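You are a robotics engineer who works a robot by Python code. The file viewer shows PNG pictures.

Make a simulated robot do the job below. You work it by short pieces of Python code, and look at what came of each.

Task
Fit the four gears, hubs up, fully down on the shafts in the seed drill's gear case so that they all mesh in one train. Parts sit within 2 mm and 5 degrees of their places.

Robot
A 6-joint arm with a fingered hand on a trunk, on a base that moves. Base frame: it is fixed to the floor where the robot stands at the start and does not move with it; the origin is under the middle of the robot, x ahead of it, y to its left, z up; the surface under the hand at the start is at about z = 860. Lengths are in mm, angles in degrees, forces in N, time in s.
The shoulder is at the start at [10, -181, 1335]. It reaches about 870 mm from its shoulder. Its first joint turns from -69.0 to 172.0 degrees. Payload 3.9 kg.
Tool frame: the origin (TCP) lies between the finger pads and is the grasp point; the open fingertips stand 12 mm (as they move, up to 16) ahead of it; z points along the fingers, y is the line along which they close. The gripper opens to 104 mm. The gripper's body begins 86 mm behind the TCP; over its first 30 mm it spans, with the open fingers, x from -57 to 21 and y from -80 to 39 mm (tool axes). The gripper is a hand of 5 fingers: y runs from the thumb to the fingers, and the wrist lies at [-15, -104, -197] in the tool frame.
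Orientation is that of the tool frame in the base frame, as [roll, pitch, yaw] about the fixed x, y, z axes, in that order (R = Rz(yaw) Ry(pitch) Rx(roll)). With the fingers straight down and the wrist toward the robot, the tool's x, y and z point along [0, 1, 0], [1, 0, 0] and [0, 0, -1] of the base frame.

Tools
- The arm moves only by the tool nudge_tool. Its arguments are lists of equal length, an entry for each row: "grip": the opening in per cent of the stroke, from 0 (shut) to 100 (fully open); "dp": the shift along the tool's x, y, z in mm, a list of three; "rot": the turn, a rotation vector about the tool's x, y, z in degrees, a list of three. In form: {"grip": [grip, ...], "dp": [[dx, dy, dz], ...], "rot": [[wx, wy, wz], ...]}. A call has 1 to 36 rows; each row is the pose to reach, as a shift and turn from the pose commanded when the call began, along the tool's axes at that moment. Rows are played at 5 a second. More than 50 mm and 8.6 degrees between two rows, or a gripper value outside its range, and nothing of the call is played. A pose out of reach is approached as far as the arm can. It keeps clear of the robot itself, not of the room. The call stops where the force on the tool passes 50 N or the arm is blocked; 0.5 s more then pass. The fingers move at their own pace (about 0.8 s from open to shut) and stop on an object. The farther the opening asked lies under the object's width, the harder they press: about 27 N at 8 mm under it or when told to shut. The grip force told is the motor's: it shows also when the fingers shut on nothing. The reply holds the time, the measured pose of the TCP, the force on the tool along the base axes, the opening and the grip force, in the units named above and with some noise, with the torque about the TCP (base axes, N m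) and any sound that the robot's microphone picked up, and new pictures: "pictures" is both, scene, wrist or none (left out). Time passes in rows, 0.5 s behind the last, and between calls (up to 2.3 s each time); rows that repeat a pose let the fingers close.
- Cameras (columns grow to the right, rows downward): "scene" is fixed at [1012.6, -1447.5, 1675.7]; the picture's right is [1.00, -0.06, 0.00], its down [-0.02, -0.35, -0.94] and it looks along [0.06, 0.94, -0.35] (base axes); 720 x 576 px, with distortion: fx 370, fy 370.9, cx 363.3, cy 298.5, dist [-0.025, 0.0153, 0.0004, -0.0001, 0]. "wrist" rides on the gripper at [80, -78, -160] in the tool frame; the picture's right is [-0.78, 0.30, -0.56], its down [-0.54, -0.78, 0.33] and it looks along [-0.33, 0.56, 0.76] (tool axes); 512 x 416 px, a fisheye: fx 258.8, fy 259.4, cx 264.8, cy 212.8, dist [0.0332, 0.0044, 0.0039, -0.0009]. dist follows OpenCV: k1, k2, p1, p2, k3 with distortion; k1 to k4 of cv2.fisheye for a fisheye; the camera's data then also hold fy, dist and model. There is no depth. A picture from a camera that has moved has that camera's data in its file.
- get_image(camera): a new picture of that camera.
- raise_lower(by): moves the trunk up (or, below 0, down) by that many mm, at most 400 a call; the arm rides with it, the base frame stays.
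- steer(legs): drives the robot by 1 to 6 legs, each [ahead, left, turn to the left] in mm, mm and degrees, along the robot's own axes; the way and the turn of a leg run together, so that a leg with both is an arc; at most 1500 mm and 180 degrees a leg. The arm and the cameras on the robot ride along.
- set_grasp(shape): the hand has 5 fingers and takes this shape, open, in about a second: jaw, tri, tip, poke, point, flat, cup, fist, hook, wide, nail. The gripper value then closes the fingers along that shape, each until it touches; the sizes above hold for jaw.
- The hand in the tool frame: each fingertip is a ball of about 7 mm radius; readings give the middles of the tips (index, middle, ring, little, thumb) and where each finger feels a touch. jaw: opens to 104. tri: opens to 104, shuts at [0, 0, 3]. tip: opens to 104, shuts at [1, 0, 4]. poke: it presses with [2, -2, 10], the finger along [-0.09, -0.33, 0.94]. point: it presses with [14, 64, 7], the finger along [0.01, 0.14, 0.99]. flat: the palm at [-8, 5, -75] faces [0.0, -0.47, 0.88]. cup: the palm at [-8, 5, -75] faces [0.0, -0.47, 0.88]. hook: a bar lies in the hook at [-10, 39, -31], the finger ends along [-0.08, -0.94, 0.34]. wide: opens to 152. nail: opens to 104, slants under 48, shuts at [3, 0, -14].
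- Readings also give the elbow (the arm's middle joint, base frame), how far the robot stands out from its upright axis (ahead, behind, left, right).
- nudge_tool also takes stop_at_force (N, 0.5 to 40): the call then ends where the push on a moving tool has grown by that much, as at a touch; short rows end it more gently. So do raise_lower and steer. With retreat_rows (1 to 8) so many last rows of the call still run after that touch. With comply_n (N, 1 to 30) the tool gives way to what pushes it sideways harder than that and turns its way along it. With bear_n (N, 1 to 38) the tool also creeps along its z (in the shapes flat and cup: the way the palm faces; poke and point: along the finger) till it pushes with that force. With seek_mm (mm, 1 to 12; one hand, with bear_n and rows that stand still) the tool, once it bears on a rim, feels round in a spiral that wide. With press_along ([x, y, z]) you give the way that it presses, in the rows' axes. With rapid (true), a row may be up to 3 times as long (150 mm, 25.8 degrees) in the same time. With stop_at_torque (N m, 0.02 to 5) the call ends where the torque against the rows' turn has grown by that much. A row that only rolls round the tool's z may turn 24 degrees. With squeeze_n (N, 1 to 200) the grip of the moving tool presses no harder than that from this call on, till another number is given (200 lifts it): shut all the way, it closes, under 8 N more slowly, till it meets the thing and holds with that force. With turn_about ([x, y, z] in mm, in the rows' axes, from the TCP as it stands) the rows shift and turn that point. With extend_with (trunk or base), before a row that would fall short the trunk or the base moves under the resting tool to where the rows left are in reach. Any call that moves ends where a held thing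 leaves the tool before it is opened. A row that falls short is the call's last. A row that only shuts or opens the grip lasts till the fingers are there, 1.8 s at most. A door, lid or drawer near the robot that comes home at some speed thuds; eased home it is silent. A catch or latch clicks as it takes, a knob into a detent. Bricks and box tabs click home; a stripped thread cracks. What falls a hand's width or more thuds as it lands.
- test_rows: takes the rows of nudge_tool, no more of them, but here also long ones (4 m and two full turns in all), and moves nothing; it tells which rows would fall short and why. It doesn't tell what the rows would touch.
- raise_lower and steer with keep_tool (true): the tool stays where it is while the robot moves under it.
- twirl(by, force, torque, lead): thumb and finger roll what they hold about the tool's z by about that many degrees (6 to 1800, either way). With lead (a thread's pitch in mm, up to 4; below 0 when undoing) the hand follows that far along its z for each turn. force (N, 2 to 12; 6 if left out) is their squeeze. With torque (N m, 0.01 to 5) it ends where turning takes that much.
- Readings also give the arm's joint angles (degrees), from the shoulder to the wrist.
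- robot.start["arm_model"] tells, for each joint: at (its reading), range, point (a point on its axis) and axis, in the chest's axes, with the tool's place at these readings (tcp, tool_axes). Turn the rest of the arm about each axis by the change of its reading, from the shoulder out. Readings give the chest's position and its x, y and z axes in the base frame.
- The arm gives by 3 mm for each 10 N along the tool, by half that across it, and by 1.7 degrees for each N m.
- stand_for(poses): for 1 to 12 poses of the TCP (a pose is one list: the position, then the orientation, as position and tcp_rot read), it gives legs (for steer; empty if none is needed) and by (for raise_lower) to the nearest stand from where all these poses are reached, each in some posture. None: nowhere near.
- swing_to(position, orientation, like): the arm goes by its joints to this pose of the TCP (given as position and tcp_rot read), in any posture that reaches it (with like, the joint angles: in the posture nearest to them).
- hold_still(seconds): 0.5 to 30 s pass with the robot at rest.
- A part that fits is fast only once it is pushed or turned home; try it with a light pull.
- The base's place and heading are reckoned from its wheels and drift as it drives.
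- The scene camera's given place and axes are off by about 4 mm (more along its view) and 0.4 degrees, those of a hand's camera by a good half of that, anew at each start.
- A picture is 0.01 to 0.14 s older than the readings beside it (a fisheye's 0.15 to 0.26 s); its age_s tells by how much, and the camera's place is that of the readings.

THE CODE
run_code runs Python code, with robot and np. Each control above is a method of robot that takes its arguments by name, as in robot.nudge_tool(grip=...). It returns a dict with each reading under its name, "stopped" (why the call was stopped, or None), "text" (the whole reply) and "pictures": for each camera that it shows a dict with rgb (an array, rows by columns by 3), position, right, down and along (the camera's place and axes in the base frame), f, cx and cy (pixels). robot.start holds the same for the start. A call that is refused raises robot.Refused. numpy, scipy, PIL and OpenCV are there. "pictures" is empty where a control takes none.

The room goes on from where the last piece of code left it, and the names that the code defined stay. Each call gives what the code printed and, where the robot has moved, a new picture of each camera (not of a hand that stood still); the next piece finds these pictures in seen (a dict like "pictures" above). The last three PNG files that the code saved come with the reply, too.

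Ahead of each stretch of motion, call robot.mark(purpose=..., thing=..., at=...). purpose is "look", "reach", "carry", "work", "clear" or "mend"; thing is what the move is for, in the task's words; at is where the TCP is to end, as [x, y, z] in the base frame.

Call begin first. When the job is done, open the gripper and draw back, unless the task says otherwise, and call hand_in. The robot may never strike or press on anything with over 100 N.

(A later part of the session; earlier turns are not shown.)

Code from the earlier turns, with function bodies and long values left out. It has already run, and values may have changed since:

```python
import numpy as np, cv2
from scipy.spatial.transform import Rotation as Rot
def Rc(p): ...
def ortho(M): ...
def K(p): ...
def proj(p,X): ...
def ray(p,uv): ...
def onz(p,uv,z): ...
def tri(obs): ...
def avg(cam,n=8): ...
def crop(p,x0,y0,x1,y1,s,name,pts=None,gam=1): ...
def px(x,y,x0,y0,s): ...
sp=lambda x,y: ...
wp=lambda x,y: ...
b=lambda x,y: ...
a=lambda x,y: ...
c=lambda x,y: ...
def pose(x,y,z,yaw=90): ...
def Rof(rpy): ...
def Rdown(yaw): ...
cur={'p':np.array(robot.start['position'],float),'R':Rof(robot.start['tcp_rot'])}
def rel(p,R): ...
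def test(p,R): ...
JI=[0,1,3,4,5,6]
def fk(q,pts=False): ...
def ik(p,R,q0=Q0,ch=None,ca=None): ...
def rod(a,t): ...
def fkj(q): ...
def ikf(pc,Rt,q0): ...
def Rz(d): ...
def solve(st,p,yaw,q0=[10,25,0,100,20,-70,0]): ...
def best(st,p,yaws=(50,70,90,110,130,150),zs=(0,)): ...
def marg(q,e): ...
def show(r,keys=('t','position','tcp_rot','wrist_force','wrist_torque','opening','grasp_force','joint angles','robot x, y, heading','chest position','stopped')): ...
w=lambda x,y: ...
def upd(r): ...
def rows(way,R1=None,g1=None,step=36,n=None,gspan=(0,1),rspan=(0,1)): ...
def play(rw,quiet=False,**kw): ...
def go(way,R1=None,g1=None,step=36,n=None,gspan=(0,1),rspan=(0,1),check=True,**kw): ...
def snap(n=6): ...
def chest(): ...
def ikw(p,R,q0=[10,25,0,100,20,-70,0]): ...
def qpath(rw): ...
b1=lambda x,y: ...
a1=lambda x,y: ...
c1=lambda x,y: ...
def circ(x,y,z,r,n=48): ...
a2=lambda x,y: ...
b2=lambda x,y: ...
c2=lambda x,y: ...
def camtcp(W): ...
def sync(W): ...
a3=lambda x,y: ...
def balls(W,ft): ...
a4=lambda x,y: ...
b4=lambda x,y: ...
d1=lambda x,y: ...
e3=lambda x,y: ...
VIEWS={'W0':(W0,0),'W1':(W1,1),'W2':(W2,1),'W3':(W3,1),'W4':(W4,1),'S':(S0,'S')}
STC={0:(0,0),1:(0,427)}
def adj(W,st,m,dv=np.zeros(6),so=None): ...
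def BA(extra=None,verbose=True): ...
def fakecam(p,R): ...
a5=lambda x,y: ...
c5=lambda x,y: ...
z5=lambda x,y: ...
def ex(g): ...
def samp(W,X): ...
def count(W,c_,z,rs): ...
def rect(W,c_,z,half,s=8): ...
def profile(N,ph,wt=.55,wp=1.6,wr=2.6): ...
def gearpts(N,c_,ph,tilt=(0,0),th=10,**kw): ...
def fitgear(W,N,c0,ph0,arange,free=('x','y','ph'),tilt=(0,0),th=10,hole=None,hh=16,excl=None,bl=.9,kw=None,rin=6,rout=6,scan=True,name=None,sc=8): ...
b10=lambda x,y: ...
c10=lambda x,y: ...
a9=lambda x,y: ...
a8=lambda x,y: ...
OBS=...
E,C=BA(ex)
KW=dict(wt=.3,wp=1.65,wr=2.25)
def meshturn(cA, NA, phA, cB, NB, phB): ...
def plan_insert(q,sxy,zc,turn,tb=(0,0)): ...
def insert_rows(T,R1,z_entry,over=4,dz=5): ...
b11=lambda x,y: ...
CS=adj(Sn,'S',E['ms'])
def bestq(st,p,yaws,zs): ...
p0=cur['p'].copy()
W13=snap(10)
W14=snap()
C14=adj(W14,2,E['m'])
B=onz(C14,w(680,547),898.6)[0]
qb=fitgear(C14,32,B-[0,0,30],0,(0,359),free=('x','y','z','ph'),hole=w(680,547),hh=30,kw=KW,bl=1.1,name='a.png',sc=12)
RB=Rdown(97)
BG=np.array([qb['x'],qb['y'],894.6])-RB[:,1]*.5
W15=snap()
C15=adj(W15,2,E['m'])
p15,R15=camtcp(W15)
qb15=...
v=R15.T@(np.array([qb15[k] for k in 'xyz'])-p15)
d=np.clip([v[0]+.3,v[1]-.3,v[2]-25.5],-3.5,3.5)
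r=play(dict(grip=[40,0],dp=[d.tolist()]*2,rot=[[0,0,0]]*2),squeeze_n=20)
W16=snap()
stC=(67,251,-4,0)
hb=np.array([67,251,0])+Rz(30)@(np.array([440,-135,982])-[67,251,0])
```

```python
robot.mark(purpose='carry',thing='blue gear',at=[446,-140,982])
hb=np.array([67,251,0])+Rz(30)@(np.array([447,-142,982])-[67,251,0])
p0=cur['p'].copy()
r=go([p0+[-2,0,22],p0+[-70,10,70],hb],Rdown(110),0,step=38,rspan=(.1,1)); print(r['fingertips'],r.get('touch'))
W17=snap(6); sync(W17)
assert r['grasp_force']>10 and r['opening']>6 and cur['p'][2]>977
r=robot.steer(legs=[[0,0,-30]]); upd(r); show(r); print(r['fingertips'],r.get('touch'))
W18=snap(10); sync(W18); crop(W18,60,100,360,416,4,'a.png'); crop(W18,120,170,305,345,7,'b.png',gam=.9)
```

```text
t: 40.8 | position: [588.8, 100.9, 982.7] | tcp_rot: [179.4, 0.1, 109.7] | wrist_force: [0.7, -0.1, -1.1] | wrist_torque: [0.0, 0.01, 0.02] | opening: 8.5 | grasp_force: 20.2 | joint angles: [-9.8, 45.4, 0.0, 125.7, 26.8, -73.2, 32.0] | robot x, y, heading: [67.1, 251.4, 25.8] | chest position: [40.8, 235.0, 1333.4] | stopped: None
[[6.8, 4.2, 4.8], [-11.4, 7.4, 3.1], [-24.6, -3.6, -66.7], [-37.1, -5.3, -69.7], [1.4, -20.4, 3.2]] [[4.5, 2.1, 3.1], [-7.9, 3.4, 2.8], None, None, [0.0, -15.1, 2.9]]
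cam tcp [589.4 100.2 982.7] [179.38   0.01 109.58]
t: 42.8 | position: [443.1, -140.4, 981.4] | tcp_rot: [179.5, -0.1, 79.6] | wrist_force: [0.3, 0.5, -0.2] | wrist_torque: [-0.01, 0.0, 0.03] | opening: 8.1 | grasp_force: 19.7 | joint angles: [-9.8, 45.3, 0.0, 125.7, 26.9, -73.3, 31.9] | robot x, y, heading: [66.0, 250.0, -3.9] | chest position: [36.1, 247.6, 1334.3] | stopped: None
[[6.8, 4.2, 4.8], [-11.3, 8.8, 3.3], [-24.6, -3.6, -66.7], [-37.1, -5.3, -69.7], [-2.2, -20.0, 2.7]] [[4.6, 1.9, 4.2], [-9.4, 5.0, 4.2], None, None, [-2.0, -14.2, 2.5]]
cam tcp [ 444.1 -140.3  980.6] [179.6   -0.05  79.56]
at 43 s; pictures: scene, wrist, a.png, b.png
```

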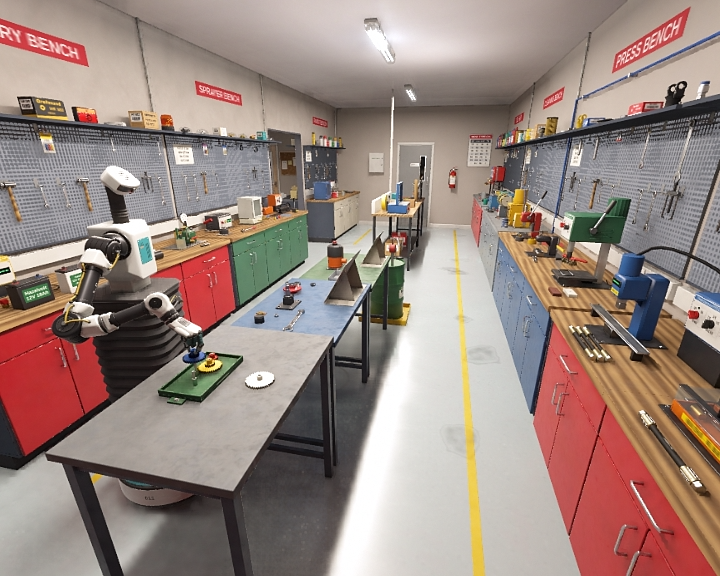

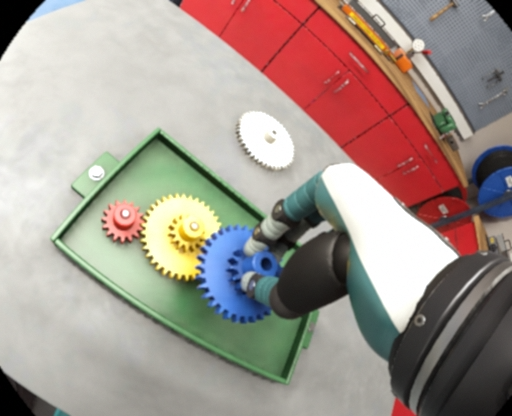

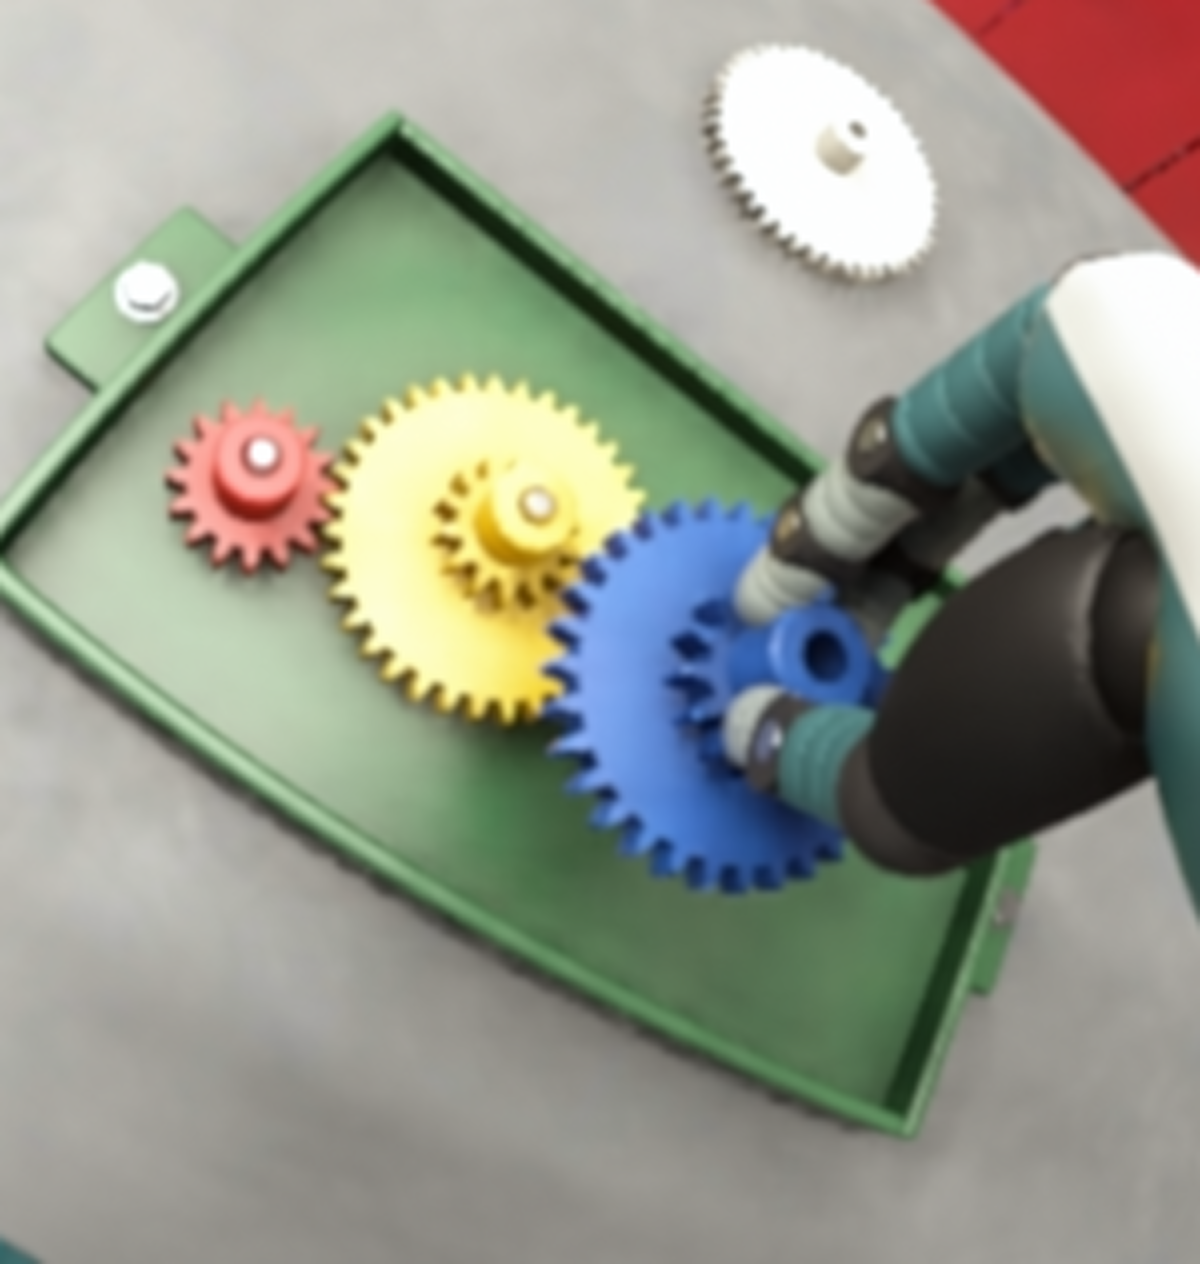

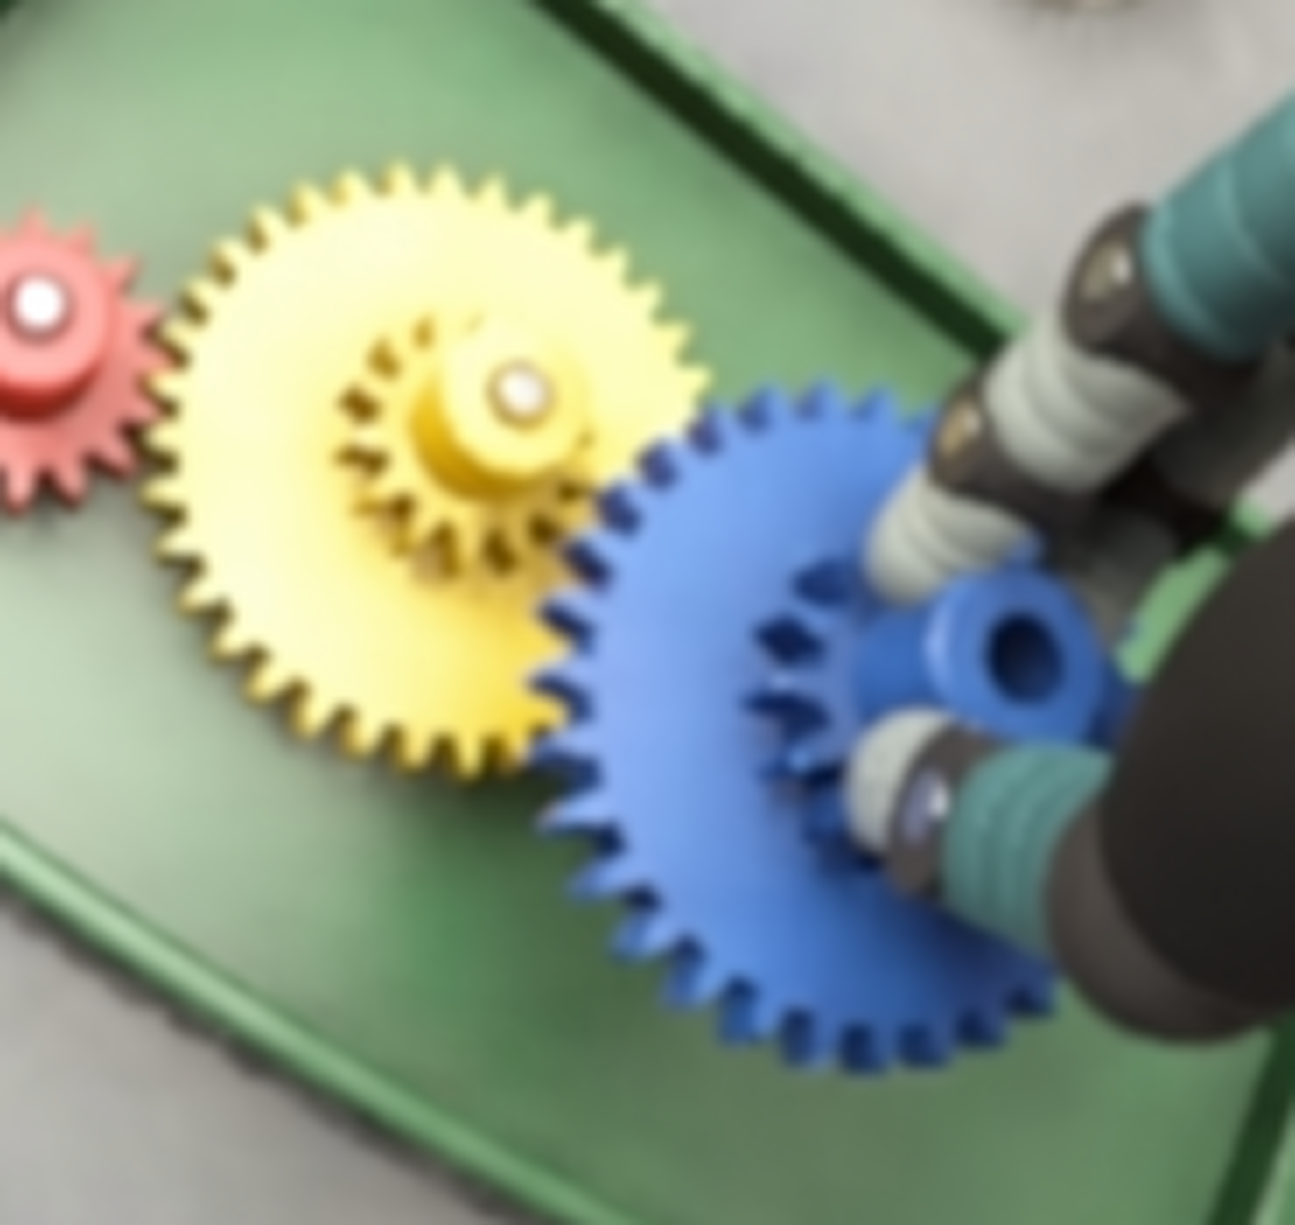

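```python
a18=lambda x,y:px(x,y,60,100,4); b18=lambda x,y:px(x,y,120,170,7); a13=lambda x,y:px(x,y,100,180,5)
STC[3]=(66,250); VIEWS['W18']=(W18,3); VIEWS['W13']=(W13,1)
OBS+=[('W18','s1.t',b18(38,303)),('W18','s2.t',b18(522,393)),('W18','white',a18(857,129)),('W18','c3',a18(396,110)),('W18','tA',a18(187,205)),('W18','tB',a18(45,343)),('W18','c2',a18(914,1137)),
('W13','s1.t',a13(335,589)),('W13','s3.t',a13(897,824)),('W13','s4.t',a13(1150,757)),('W13','s3.c',a13(781,811)),('W13','s4.c',a13(1061,758)),('W13','c3',a13(407,16)),('W13','tA',a13(136,181))]
def ex2(g):
    return ex(g)+[(np.linalg.norm(g('s1')-g('s2'))-65)/.4,(np.linalg.norm(g('s3')-g('s2'))-57.5)/.4,(np.linalg.norm(g('s3')-g('s4'))-72.5)/.4]
E,C=BA(ex2)
qw18=fitgear(C['W18'],36,np.r_[E['s2'],886],0,(-20,70),free=('x','y','ph'),kw=KW,bl=1.1)
qw13=fitgear(C['W13'],36,np.r_[E['s2'],886],0,(125,235),free=('x','y','ph'),kw=KW,bl=1.1)
qp18=fitgear(C['W18'],14,np.r_[E['s2'],898],0,(70,235),free=('ph',),kw=KW,bl=1.1,th=12,rin=4.5,rout=3,name='a.png',sc=14)
qp13=fitgear(C['W13'],14,np.r_[E['s2'],898],0,(70,235),free=('ph',),kw=KW,bl=1.1,th=12,rin=4.5,rout=3,name='b.png',sc=14)
p18,R18=camtcp(W18); Hc=onz(C['W18'],b18(1024,657),p18[2]+2.5)[0]; print(Hc)
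qb18=fitgear(C['W18'],32,Hc-[0,0,30],0,(20,190),free=('x','y','z','ph','tx','ty'),hole=b18(1024,657),hh=30,kw=KW,bl=1.1,name='c.png')
```

```text
m [-0.93  1.15 -1.03 -0.07  0.06 -0.05] [1.3 1.1 1.6 0.1 0.1 0.1]
ms [ 4.71 -2.    1.3  -0.43 -0.04 -0.29] [6.2 5.5 5.5 0.2 0.2 0.2]
('st', 0) [ 0.8  2.1 -0.1] [1.1 1.9 0.2]
('st', 3) [-0.3 -2.6  0.2] [1.  1.3 0.1]
s1 [466.8 -36.9] [1.  0.9]
s2 [ 477.1 -101.1] [1. 1.]
s3 [ 439.2 -144.6] [1. 1.]
s4 [ 457.  -215.1] [1.1 1.1]
s1.t [906.1] [2.2]
s2.t [918.5] [2.1]
s3.t [930.6] [2.1]
s4.t [930.2] [2.1]
s1.c [875.7] [2.2]
s2.c [875.8] [2.2]
s3.c [888.5] [2.2]
s4.c [900.5] [2.2]
c1 [ 509.6 -311.2  885.1] [1.5 1.4 2.2]
c2 [ 341.1 -264.8  885.2] [1.3 1.3 2.2]
c3 [591.8 -26.5 885.1] [1.2 1.1 2.1]
white [ 693.1 -183.8  886.6] [1.4 1.3 2.1]
blue [832.3  58.  898.4] [1.8 1.3 2.1]
yel [551.7 162.5 898.6] [1.1 0.9 2.1]
red [348.   71.5 886.5] [1.  0.9 2.1]
tA [543.   17.2 863.2] [1.1 1.  2.2]
tB [485.4  33.9 862.9] [1.  1.  2.2]
redh [350.6  69.6 886.5] [0.9 0.8 2.2]
[('W0', 's4.c', [-0.1, -0.9]), ('W4', 'yel', [-0.7, -0.4]), ('W10', 'white', [-0.0, 0.7]), ('W10', 'c2', [-1.1, 0.3]), ('W18', 'tB', [-0.8, 0.2]), ('W13', 'c3', [-0.8, 0.6])]
{'x': 477.58, 'y': -101.04, 'z': 886.0, 'ph': 8.59, 'tx': 0.0, 'ty': 0.0, 'wt': 0.3, 'wp': 1.65, 'wr': 2.25, 'bl': 1.1, 'th': 10.0} rms 6.5
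{'x': 477.57, 'y': -101.65, 'z': 886.0, 'ph': 8.81, 'tx': 0.0, 'ty': 0.0, 'wt': 0.3, 'wp': 1.65, 'wr': 2.25, 'bl': 1.1, 'th': 10.0} rms 10.9
{'x': 477.11, 'y': -101.11, 'z': 898.0, 'ph': 11.45, 'tx': 0.0, 'ty': 0.0, 'wt': 0.3, 'wp': 1.65, 'wr': 2.25, 'bl': 1.1, 'th': 12.0} rms 18.4
{'x': 477.11, 'y': -101.11, 'z': 898.0, 'ph': 11.01, 'tx': 0.0, 'ty': 0.0, 'wt': 0.3, 'wp': 1.65, 'wr': 2.25, 'bl': 1.1, 'th': 12.0} rms 14.8
[ 441.89406287 -145.71160056  983.08979134]
{'x': 440.46, 'y': -145.95, 'z': 954.51, 'ph': -0.8, 'tx': -2.43, 'ty': 1.12, 'wt': 0.3, 'wp': 1.65, 'wr': 2.25, 'bl': 1.1, 'th': 10.0} rms 25.2
at 43 s; pictures: a.png, b.png, c.png
```

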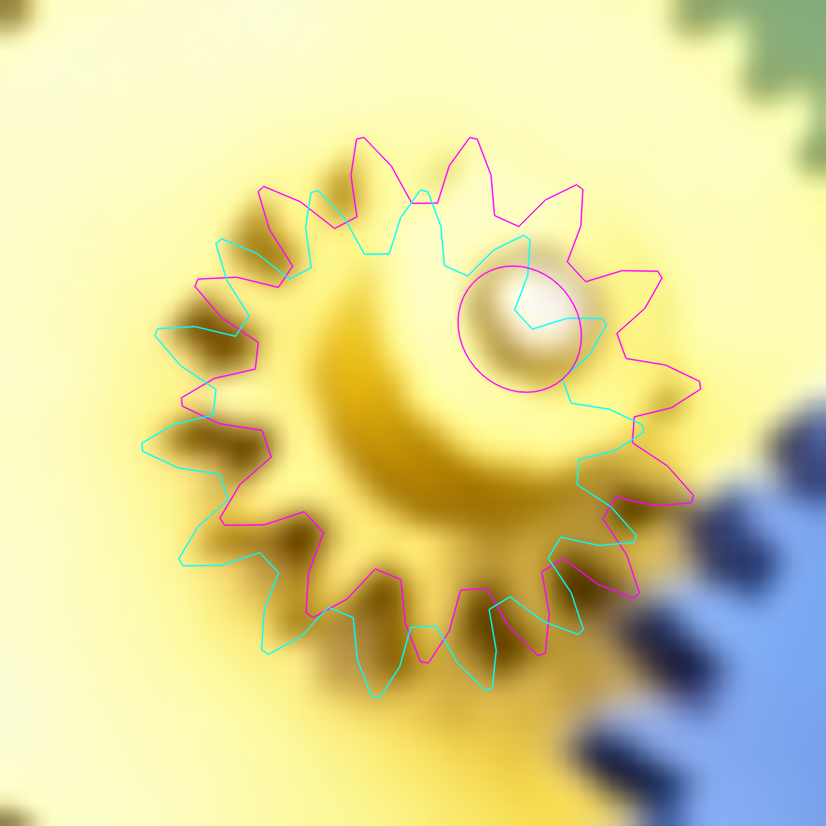

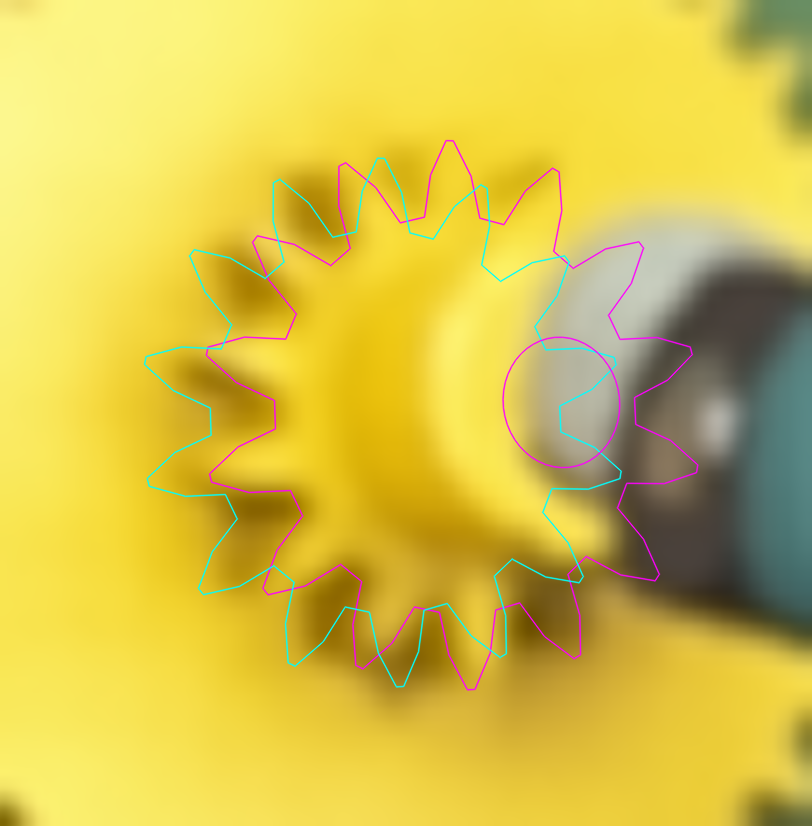

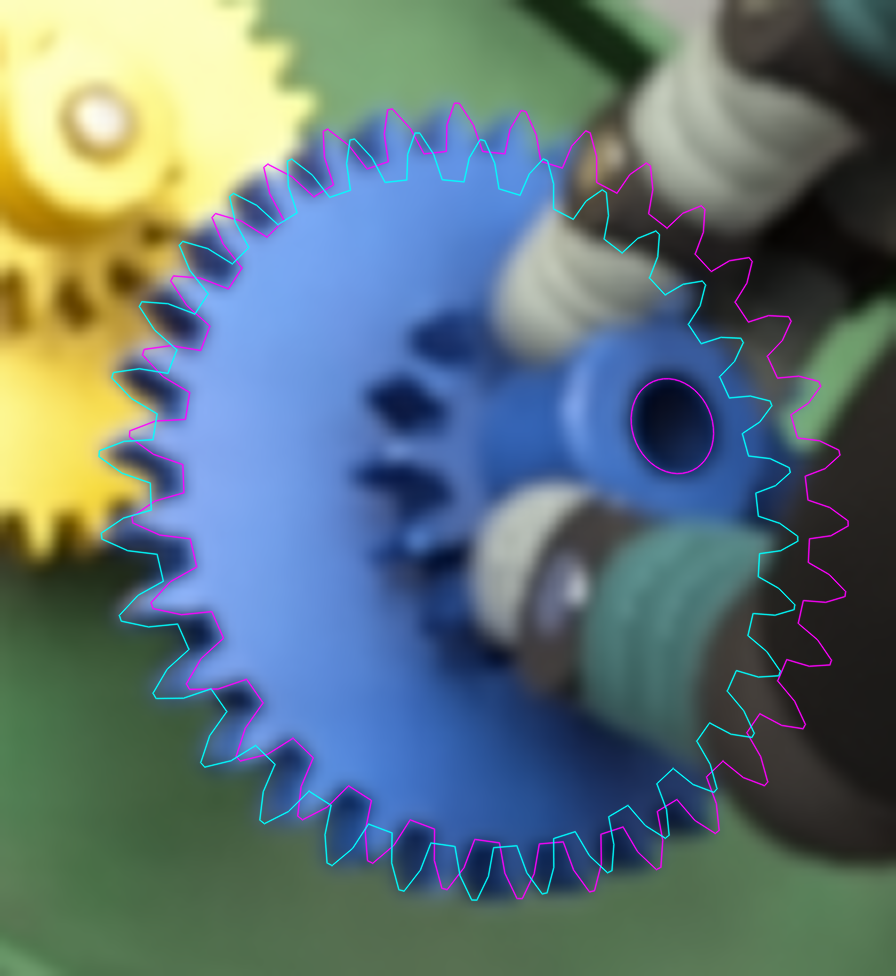

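```python
def holepx(W,g,rad=7):
    x0,y0=int(g[0])-rad,int(g[1])-rad; I=W['rgb'][y0:y0+2*rad+2,x0:x0+2*rad+2].sum(2); I=cv2.resize(I.astype(np.float32),None,fx=8,fy=8,interpolation=cv2.INTER_CUBIC)
    m=(I<(np.percentile(I,10)+np.percentile(I,80))/2).astype(np.uint8); n,lab=cv2.connectedComponents(m); k=lab[int((g[1]-y0+.5)*8),int((g[0]-x0+.5)*8)]
    ys,xs=np.nonzero(lab==k); return np.array(px(xs.mean(),ys.mean(),x0,y0,8))
def intool(q,p_,R_):
    ax=Rot.from_rotvec(np.radians([q['tx'],q['ty'],0])).as_matrix()[:,2]; return (R_.T@(np.array([q[k] for k in 'xyz'])-p_)).round(2),np.degrees(R_.T@ax)[:2].round(2)
h17=holepx(W17,b18(1024,657)); h18=holepx(W18,b18(1024,657)); print(h17,h18,b18(1024,657))
C17=adj(W17,2,E['m']); p17,R17=camtcp(W17); C18=adj(W18,3,E['m'])
c18=onz(C18,h18,p18[2]+2.5)[0]-[1.4,.2,29]
exy=lambda uv:(W18['rgb'][uv[:,1],uv[:,0],0]>W18['rgb'][uv[:,1],uv[:,0],2]+400)
qa=fitgear(C18,32,c18,-1,(20,190),free=('x','y','z','ph','tx','ty'),hole=h18,hh=30,kw=KW,bl=1.1,rout=2.5,scan=False); print(intool(qa,p18,R18))
c17=p17+R17@R18.T@(c18-p18)
qc_=fitgear(C17,32,c17,29,(45,215),free=('x','y','z','ph','tx','ty'),hole=h17,hh=30,kw=KW,bl=1.1,name='a.png',scan=False); print(intool(qc_,p17,R17))
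C16=adj(W16,2,E['m']); p16,R16=camtcp(W16); h16=holepx(W16,a9(690,567))
qd=fitgear(C16,32,onz(C16,h16,897.5)[0]-[0,0,30],1.7,(30,200),free=('x','y','z','ph','tx','ty'),hole=h16,hh=30,kw=KW,bl=1.1); print(intool(qd,p16,R16))
```

```text
[266.98338512 262.17931786] [265.7849161  263.37592813] (265.8571428571429, 263.42857142857144)
{'x': 439.3, 'y': -144.48, 'z': 954.14, 'ph': -1.04, 'tx': -1.74, 'ty': 1.59, 'wt': 0.3, 'wp': 1.65, 'wr': 2.25, 'bl': 1.1, 'th': 10.0} rms 16.5
(array([-5.01, -4.1 , 26.42]), array([2.04, 1.65]))
{'x': 586.97, 'y': 94.46, 'z': 956.81, 'ph': 25.87, 'tx': -3.4, 'ty': 0.68, 'wt': 0.3, 'wp': 1.65, 'wr': 2.25, 'bl': 1.1, 'th': 10.0} rms 9.7
(array([-4.57, -4.5 , 25.81]), array([2.97, 2.4 ]))
{'x': 826.18, 'y': 59.47, 'z': 867.24, 'ph': 2.75, 'tx': 0.03, 'ty': -0.06, 'wt': 0.3, 'wp': 1.65, 'wr': 2.25, 'bl': 1.1, 'th': 10.0} rms 8.5
(array([-1.06, -6.14, 27.64]), array([ 0.14, -0.37]))
at 43 s; pictures: a.png
```

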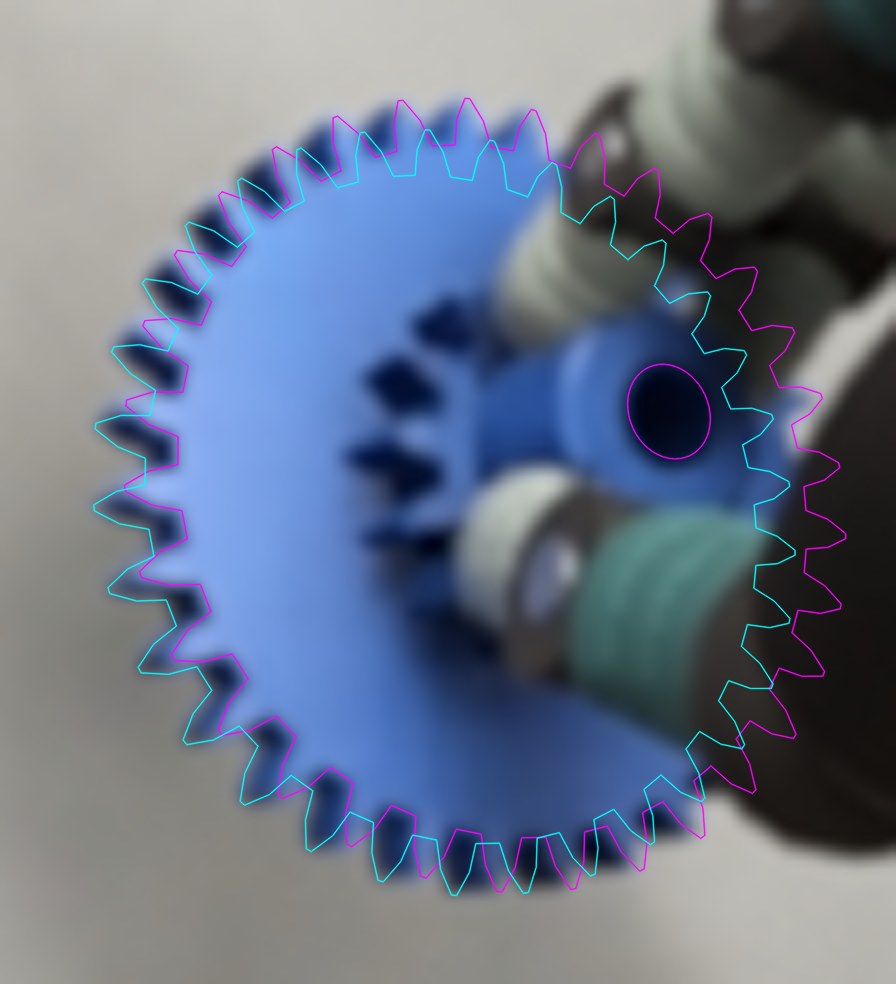

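```python
W19=snap(6); h19=holepx(W19,h18); print(h19-h18,W19['position']-W18['position'])
assert np.linalg.norm(h19-h18)<.5
q=dict(qb18); q.update(x=440.43,y=-145.87,z=954.3,tx=-2.1,ty=1.35,ph=-.85)
turn=meshturn(E['s2'],14,11.2,E['s3'],32,q['ph']); print('turn',turn)
pBA,RBA=camtcp(W18); so=E[('st',3)]; 
# express the fit in the present (wheel-reckoned) frame through the same camera
def tonow(X,Cba,Cnow): return Cnow['position']+ortho(Rc(Cnow)).T@ortho(Rc(Cba))@(np.array(X,float)-Cba['position'])
cc=tonow([q['x'],q['y'],q['z']],C['W18'],C18); q.update(x=cc[0],y=cc[1],z=cc[2])
s3n=tonow(np.r_[E['s3'],930.6],C['W18'],C18); zc=tonow(np.r_[E['s3'],888.2],C['W18'],C18)[2]; print(cc,s3n,zc)
sync(W18); T,R1=plan_insert(q,s3n[:2],zc,turn); print(T,Rot.from_matrix(R1).as_euler('xyz',degrees=True))
robot.mark(purpose='carry',thing='blue gear',at=T.tolist())
rw=insert_rows(T,R1,T[2]+48); print(robot.test_rows(**rw)['text'][:60])
r=play(rw,stop_at_force=9); print(r['fingertips'],r.get('touch'))
W20=snap(10); sync(W20); print(cur['p']-T); crop(W20,120,170,305,345,7,'a.png',gam=.9)
```

```text
[-0.00266521  0.00192626] [-0.  0.  0.]
turn 4.485024599198404
[ 439.31744247 -144.56502481  954.10448335] [ 438.12912167 -143.33145487  930.40503022] 888.0050324452669
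cam tcp [ 444.1 -140.3  980.6] [179.6   -0.05  79.56]
[ 441.96735951 -139.7077489   924.73388442] [178.64835247  -2.35553732  84.06029683]
every row is in reach
fingertips at the last pose, as now be
t: 46.1 | position: [445.6, -137.6, 925.6] | tcp_rot: [178.1, -2.6, 84.2] | wrist_force: [6.9, 6.0, -0.1] | wrist_torque: [-0.02, -0.05, 0.01] | opening: 0.0 | grasp_force: 19.9 | joint angles: [-12.7, 40.5, 0.0, 118.7, 27.8, -62.2, 23.1] | robot x, y, heading: [66.1, 250.0, -3.8] | chest position: [37.4, 250.2, 1332.8] | stopped: stopped in row 13: the force on the tool changed by as much as was asked; the commanded pose now lies on the row's line, as far along as the tool got
[[6.9, -4.7, 2.2], [-10.3, 5.4, 3.9], [-24.6, -3.6, -66.7], [-37.1, -5.3, -69.7], [5.7, -12.1, 1.3]] [None, [-10.0, 1.8, 4.5], None, None, None]
cam tcp [ 446.6 -136.8  925.3] [178.27  -2.54  84.19]
[4.6343081  2.86667446 0.60878022]
at 46 s; pictures: scene, wrist, a.png
```

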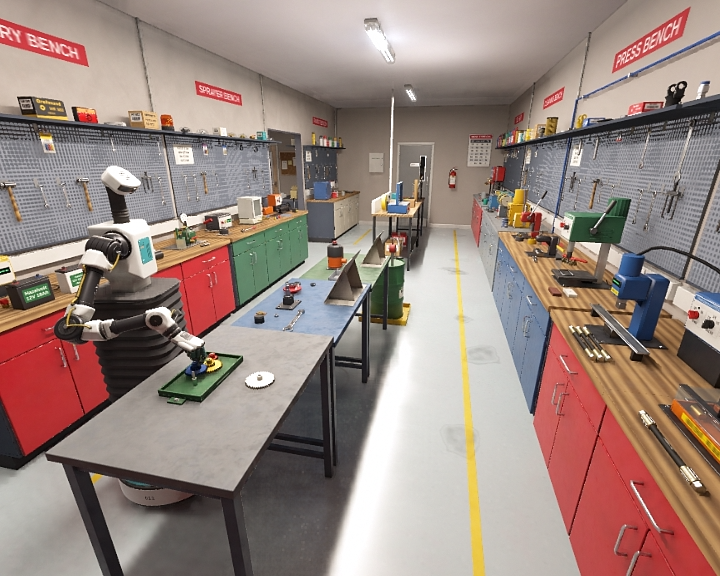

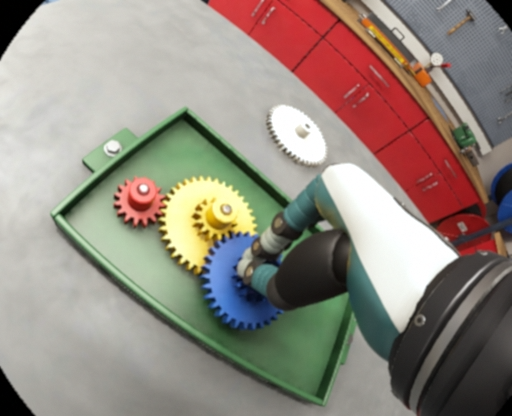

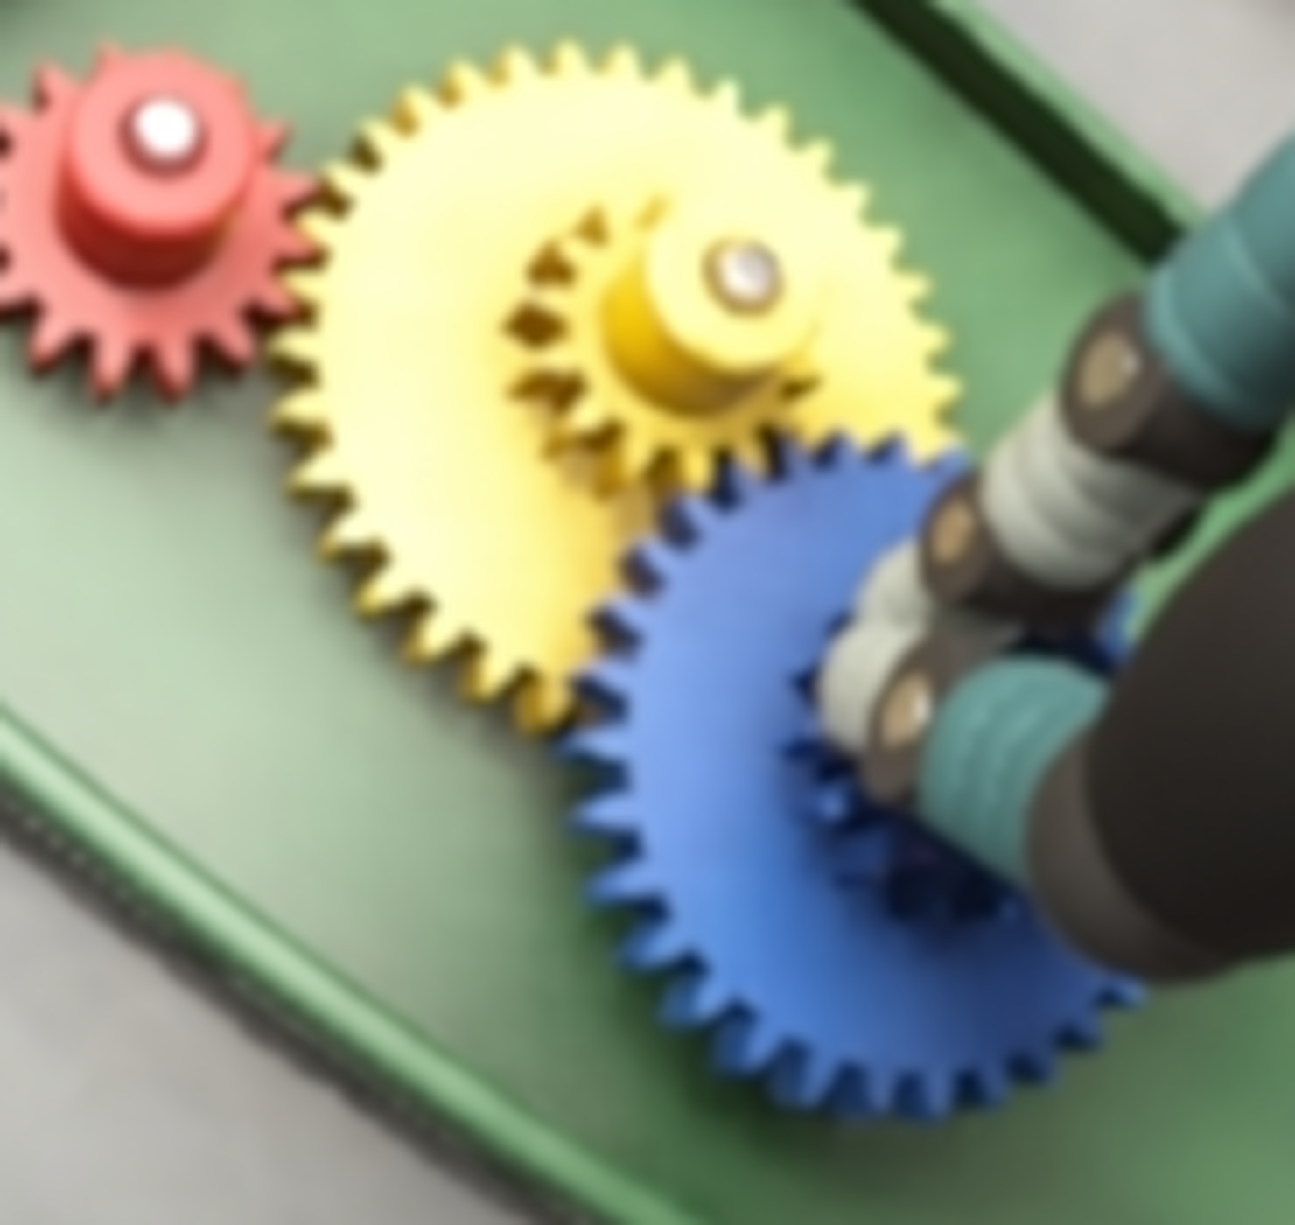

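```python
C20=adj(W20,3,E['m']); b20=b18
s1n=onz(C20,b20(166,128),906)[0]; s2n=onz(C20,b20(745,273),918.4)[0]; print(s1n,s2n,tonow(np.r_[E['s2'],918.5],C['W18'],C18))
qy20=fitgear(C20,36,np.r_[s2n[:2],886],0,(-25,65),free=('x','y','ph'),kw=KW,bl=1.1)
qp20=fitgear(C20,14,np.r_[s2n[:2],898],0,(70,215),free=('ph',),kw=KW,bl=1.1,th=12,rin=4.5,rout=3)
for z in (898.2,903,908):
    qq=fitgear(C20,32,(438.1,-143.3,z),0,(85,215),free=('x','y','ph'),kw=KW,bl=1.1,rout=3)
qb20=fitgear(C20,32,(438.1,-143.3,900),0,(35,215),free=('x','y','z','ph'),kw=KW,bl=1.1,rout=2.5,name='a.png',sc=10)
print(meshturn(s2n,14,qp20['ph'],[qb20['x'],qb20['y']],32,qb20['ph']))
crop(W20,195,215,265,265,18,'b.png')
```

```text
[466.76351105 -36.93049265 906.        ] [ 476.63256009 -101.35849194  918.4       ] [476.1473806  -99.93087171 918.30359089]
{'x': 477.66, 'y': -101.56, 'z': 886.0, 'ph': 3.11, 'tx': 0.0, 'ty': 0.0, 'wt': 0.3, 'wp': 1.65, 'wr': 2.25, 'bl': 1.1, 'th': 10.0} rms 6.3
{'x': 476.63, 'y': -101.36, 'z': 898.0, 'ph': 24.0, 'tx': 0.0, 'ty': 0.0, 'wt': 0.3, 'wp': 1.65, 'wr': 2.25, 'bl': 1.1, 'th': 12.0} rms 26.8
{'x': 438.63, 'y': -146.41, 'z': 898.2, 'ph': 6.43, 'tx': 0.0, 'ty': 0.0, 'wt': 0.3, 'wp': 1.65, 'wr': 2.25, 'bl': 1.1, 'th': 10.0} rms 17.7
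{'x': 437.09, 'y': -144.71, 'z': 903.0, 'ph': 6.03, 'tx': 0.0, 'ty': 0.0, 'wt': 0.3, 'wp': 1.65, 'wr': 2.25, 'bl': 1.1, 'th': 10.0} rms 16.4
{'x': 436.23, 'y': -142.37, 'z': 908.0, 'ph': 6.84, 'tx': 0.0, 'ty': 0.0, 'wt': 0.3, 'wp': 1.65, 'wr': 2.25, 'bl': 1.1, 'th': 10.0} rms 18.2
{'x': 437.8, 'y': -145.21, 'z': 901.27, 'ph': 6.33, 'tx': 0.0, 'ty': 0.0, 'wt': 0.3, 'wp': 1.65, 'wr': 2.25, 'bl': 1.1, 'th': 10.0} rms 19.9
2.2333253147515975
at 46 s; pictures: a.png, b.png
```

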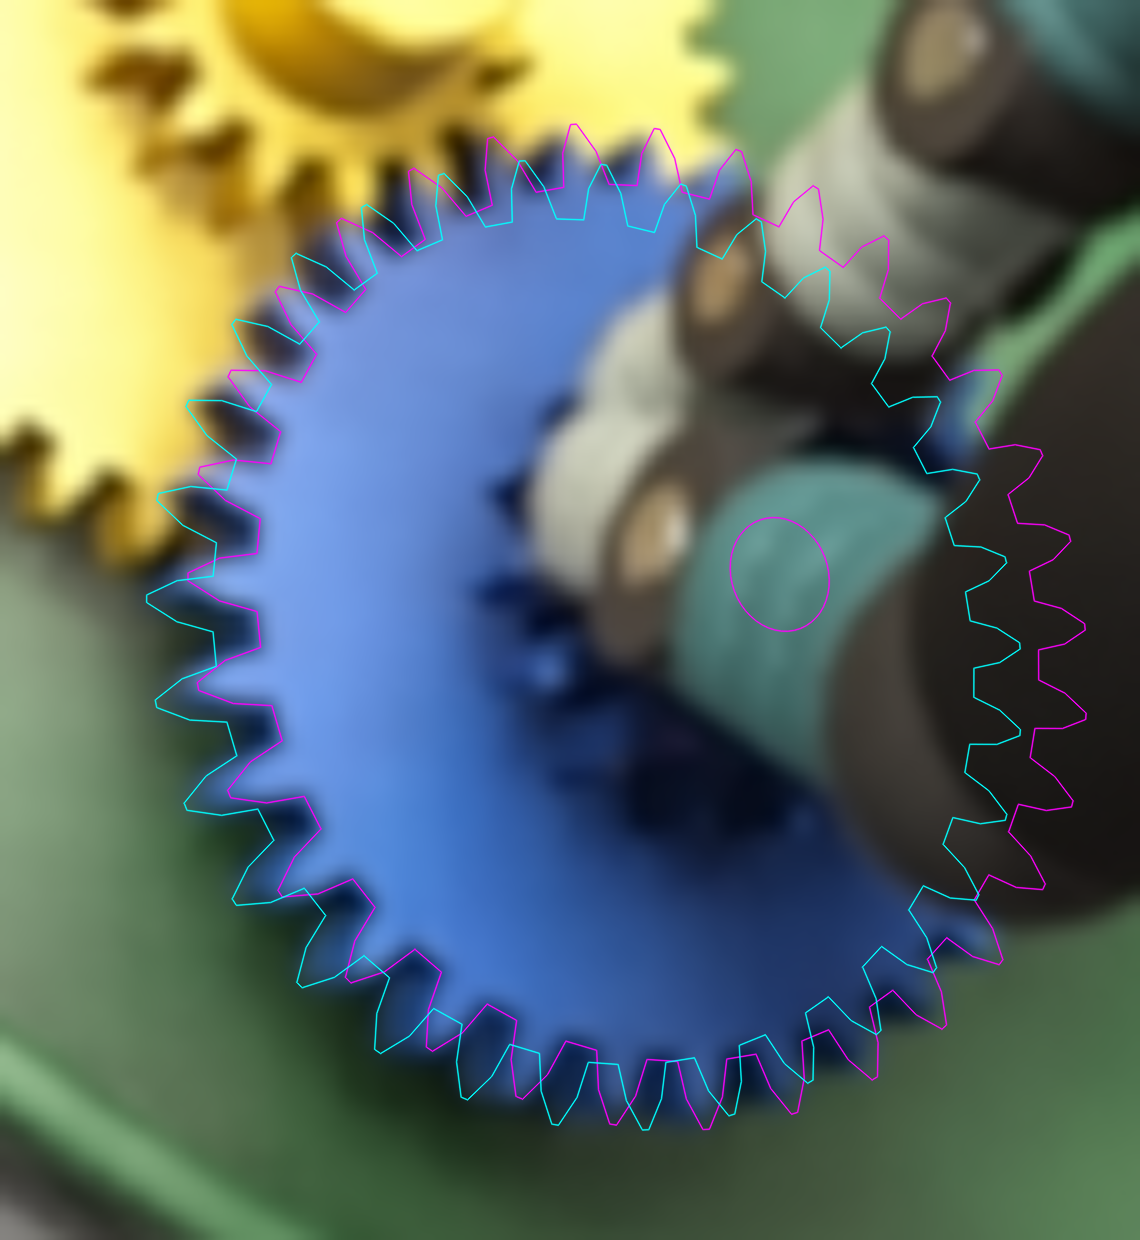

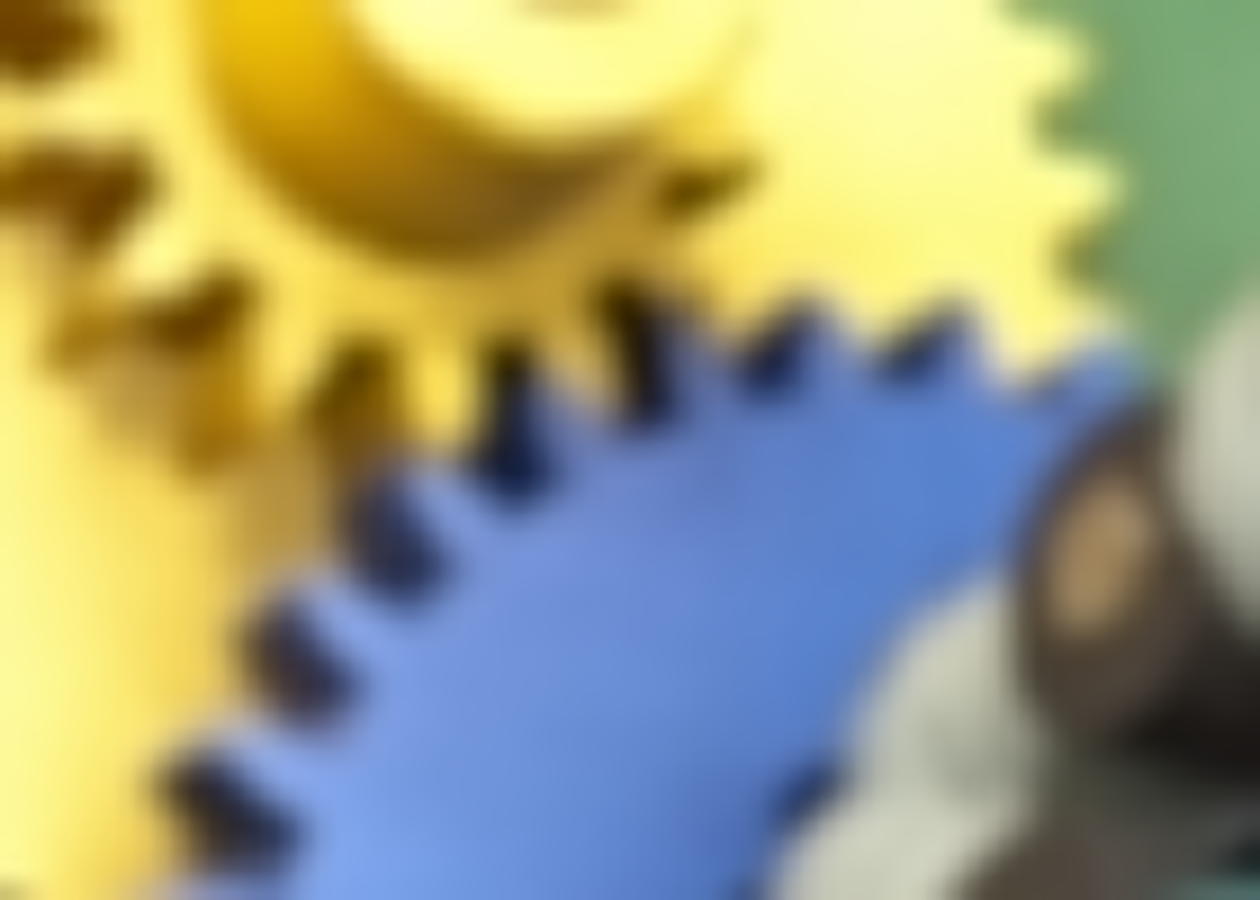

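```python
robot.mark(purpose='clear',thing='blue gear',at=[510,-150,970])
r=play(dict(grip=[48],dp=[[0,0,0]],rot=[[0,0,0]])); print(r['fingertips'],r.get('touch'))
assert r['opening']>40
p0=cur['p'].copy()
r=go([p0+[0,0,26],(510,-158,972)],Rdown(80),48,step=30,rspan=(.2,1))
W21=snap(10); sync(W21); crop(W21,60,100,360,416,4,'a.png'); crop(W21,130,240,290,380,8,'b.png',gam=.9)
```

```text
t: 49.0 | position: [447.4, -137.6, 927.2] | tcp_rot: [178.7, -2.1, 84.2] | wrist_force: [-0.6, 0.0, -0.4] | wrist_torque: [-0.01, 0.0, 0.01] | opening: 49.9 | grasp_force: 0.2 | joint angles: [-11.7, 39.4, 0.0, 118.4, 27.4, -63.7, 22.1] | robot x, y, heading: [66.1, 250.0, -3.9] | chest position: [35.9, 248.1, 1333.5] | stopped: None
[[8.9, 32.4, 4.3], [-9.3, 32.2, 4.7], [-25.1, -8.3, -55.2], [-36.0, -8.9, -61.9], [0.0, -32.6, 2.3]] None
t: 50.5 | position: [506.1, -160.4, 970.7] | tcp_rot: [179.9, -0.2, 79.6] | wrist_force: [0.5, 0.1, -0.2] | wrist_torque: [-0.02, 0.0, 0.03] | opening: 49.9 | grasp_force: 0.0 | joint angles: [6.1, 33.1, 0.0, 110.7, 25.0, -77.7, 17.2] | robot x, y, heading: [66.0, 250.0, -3.9] | chest position: [36.3, 248.1, 1333.5] | stopped: None
cam tcp [ 508.  -161.   969.8] [-179.99   -0.23   79.8 ]
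at 51 s; pictures: scene, wrist, a.png, b.png
```

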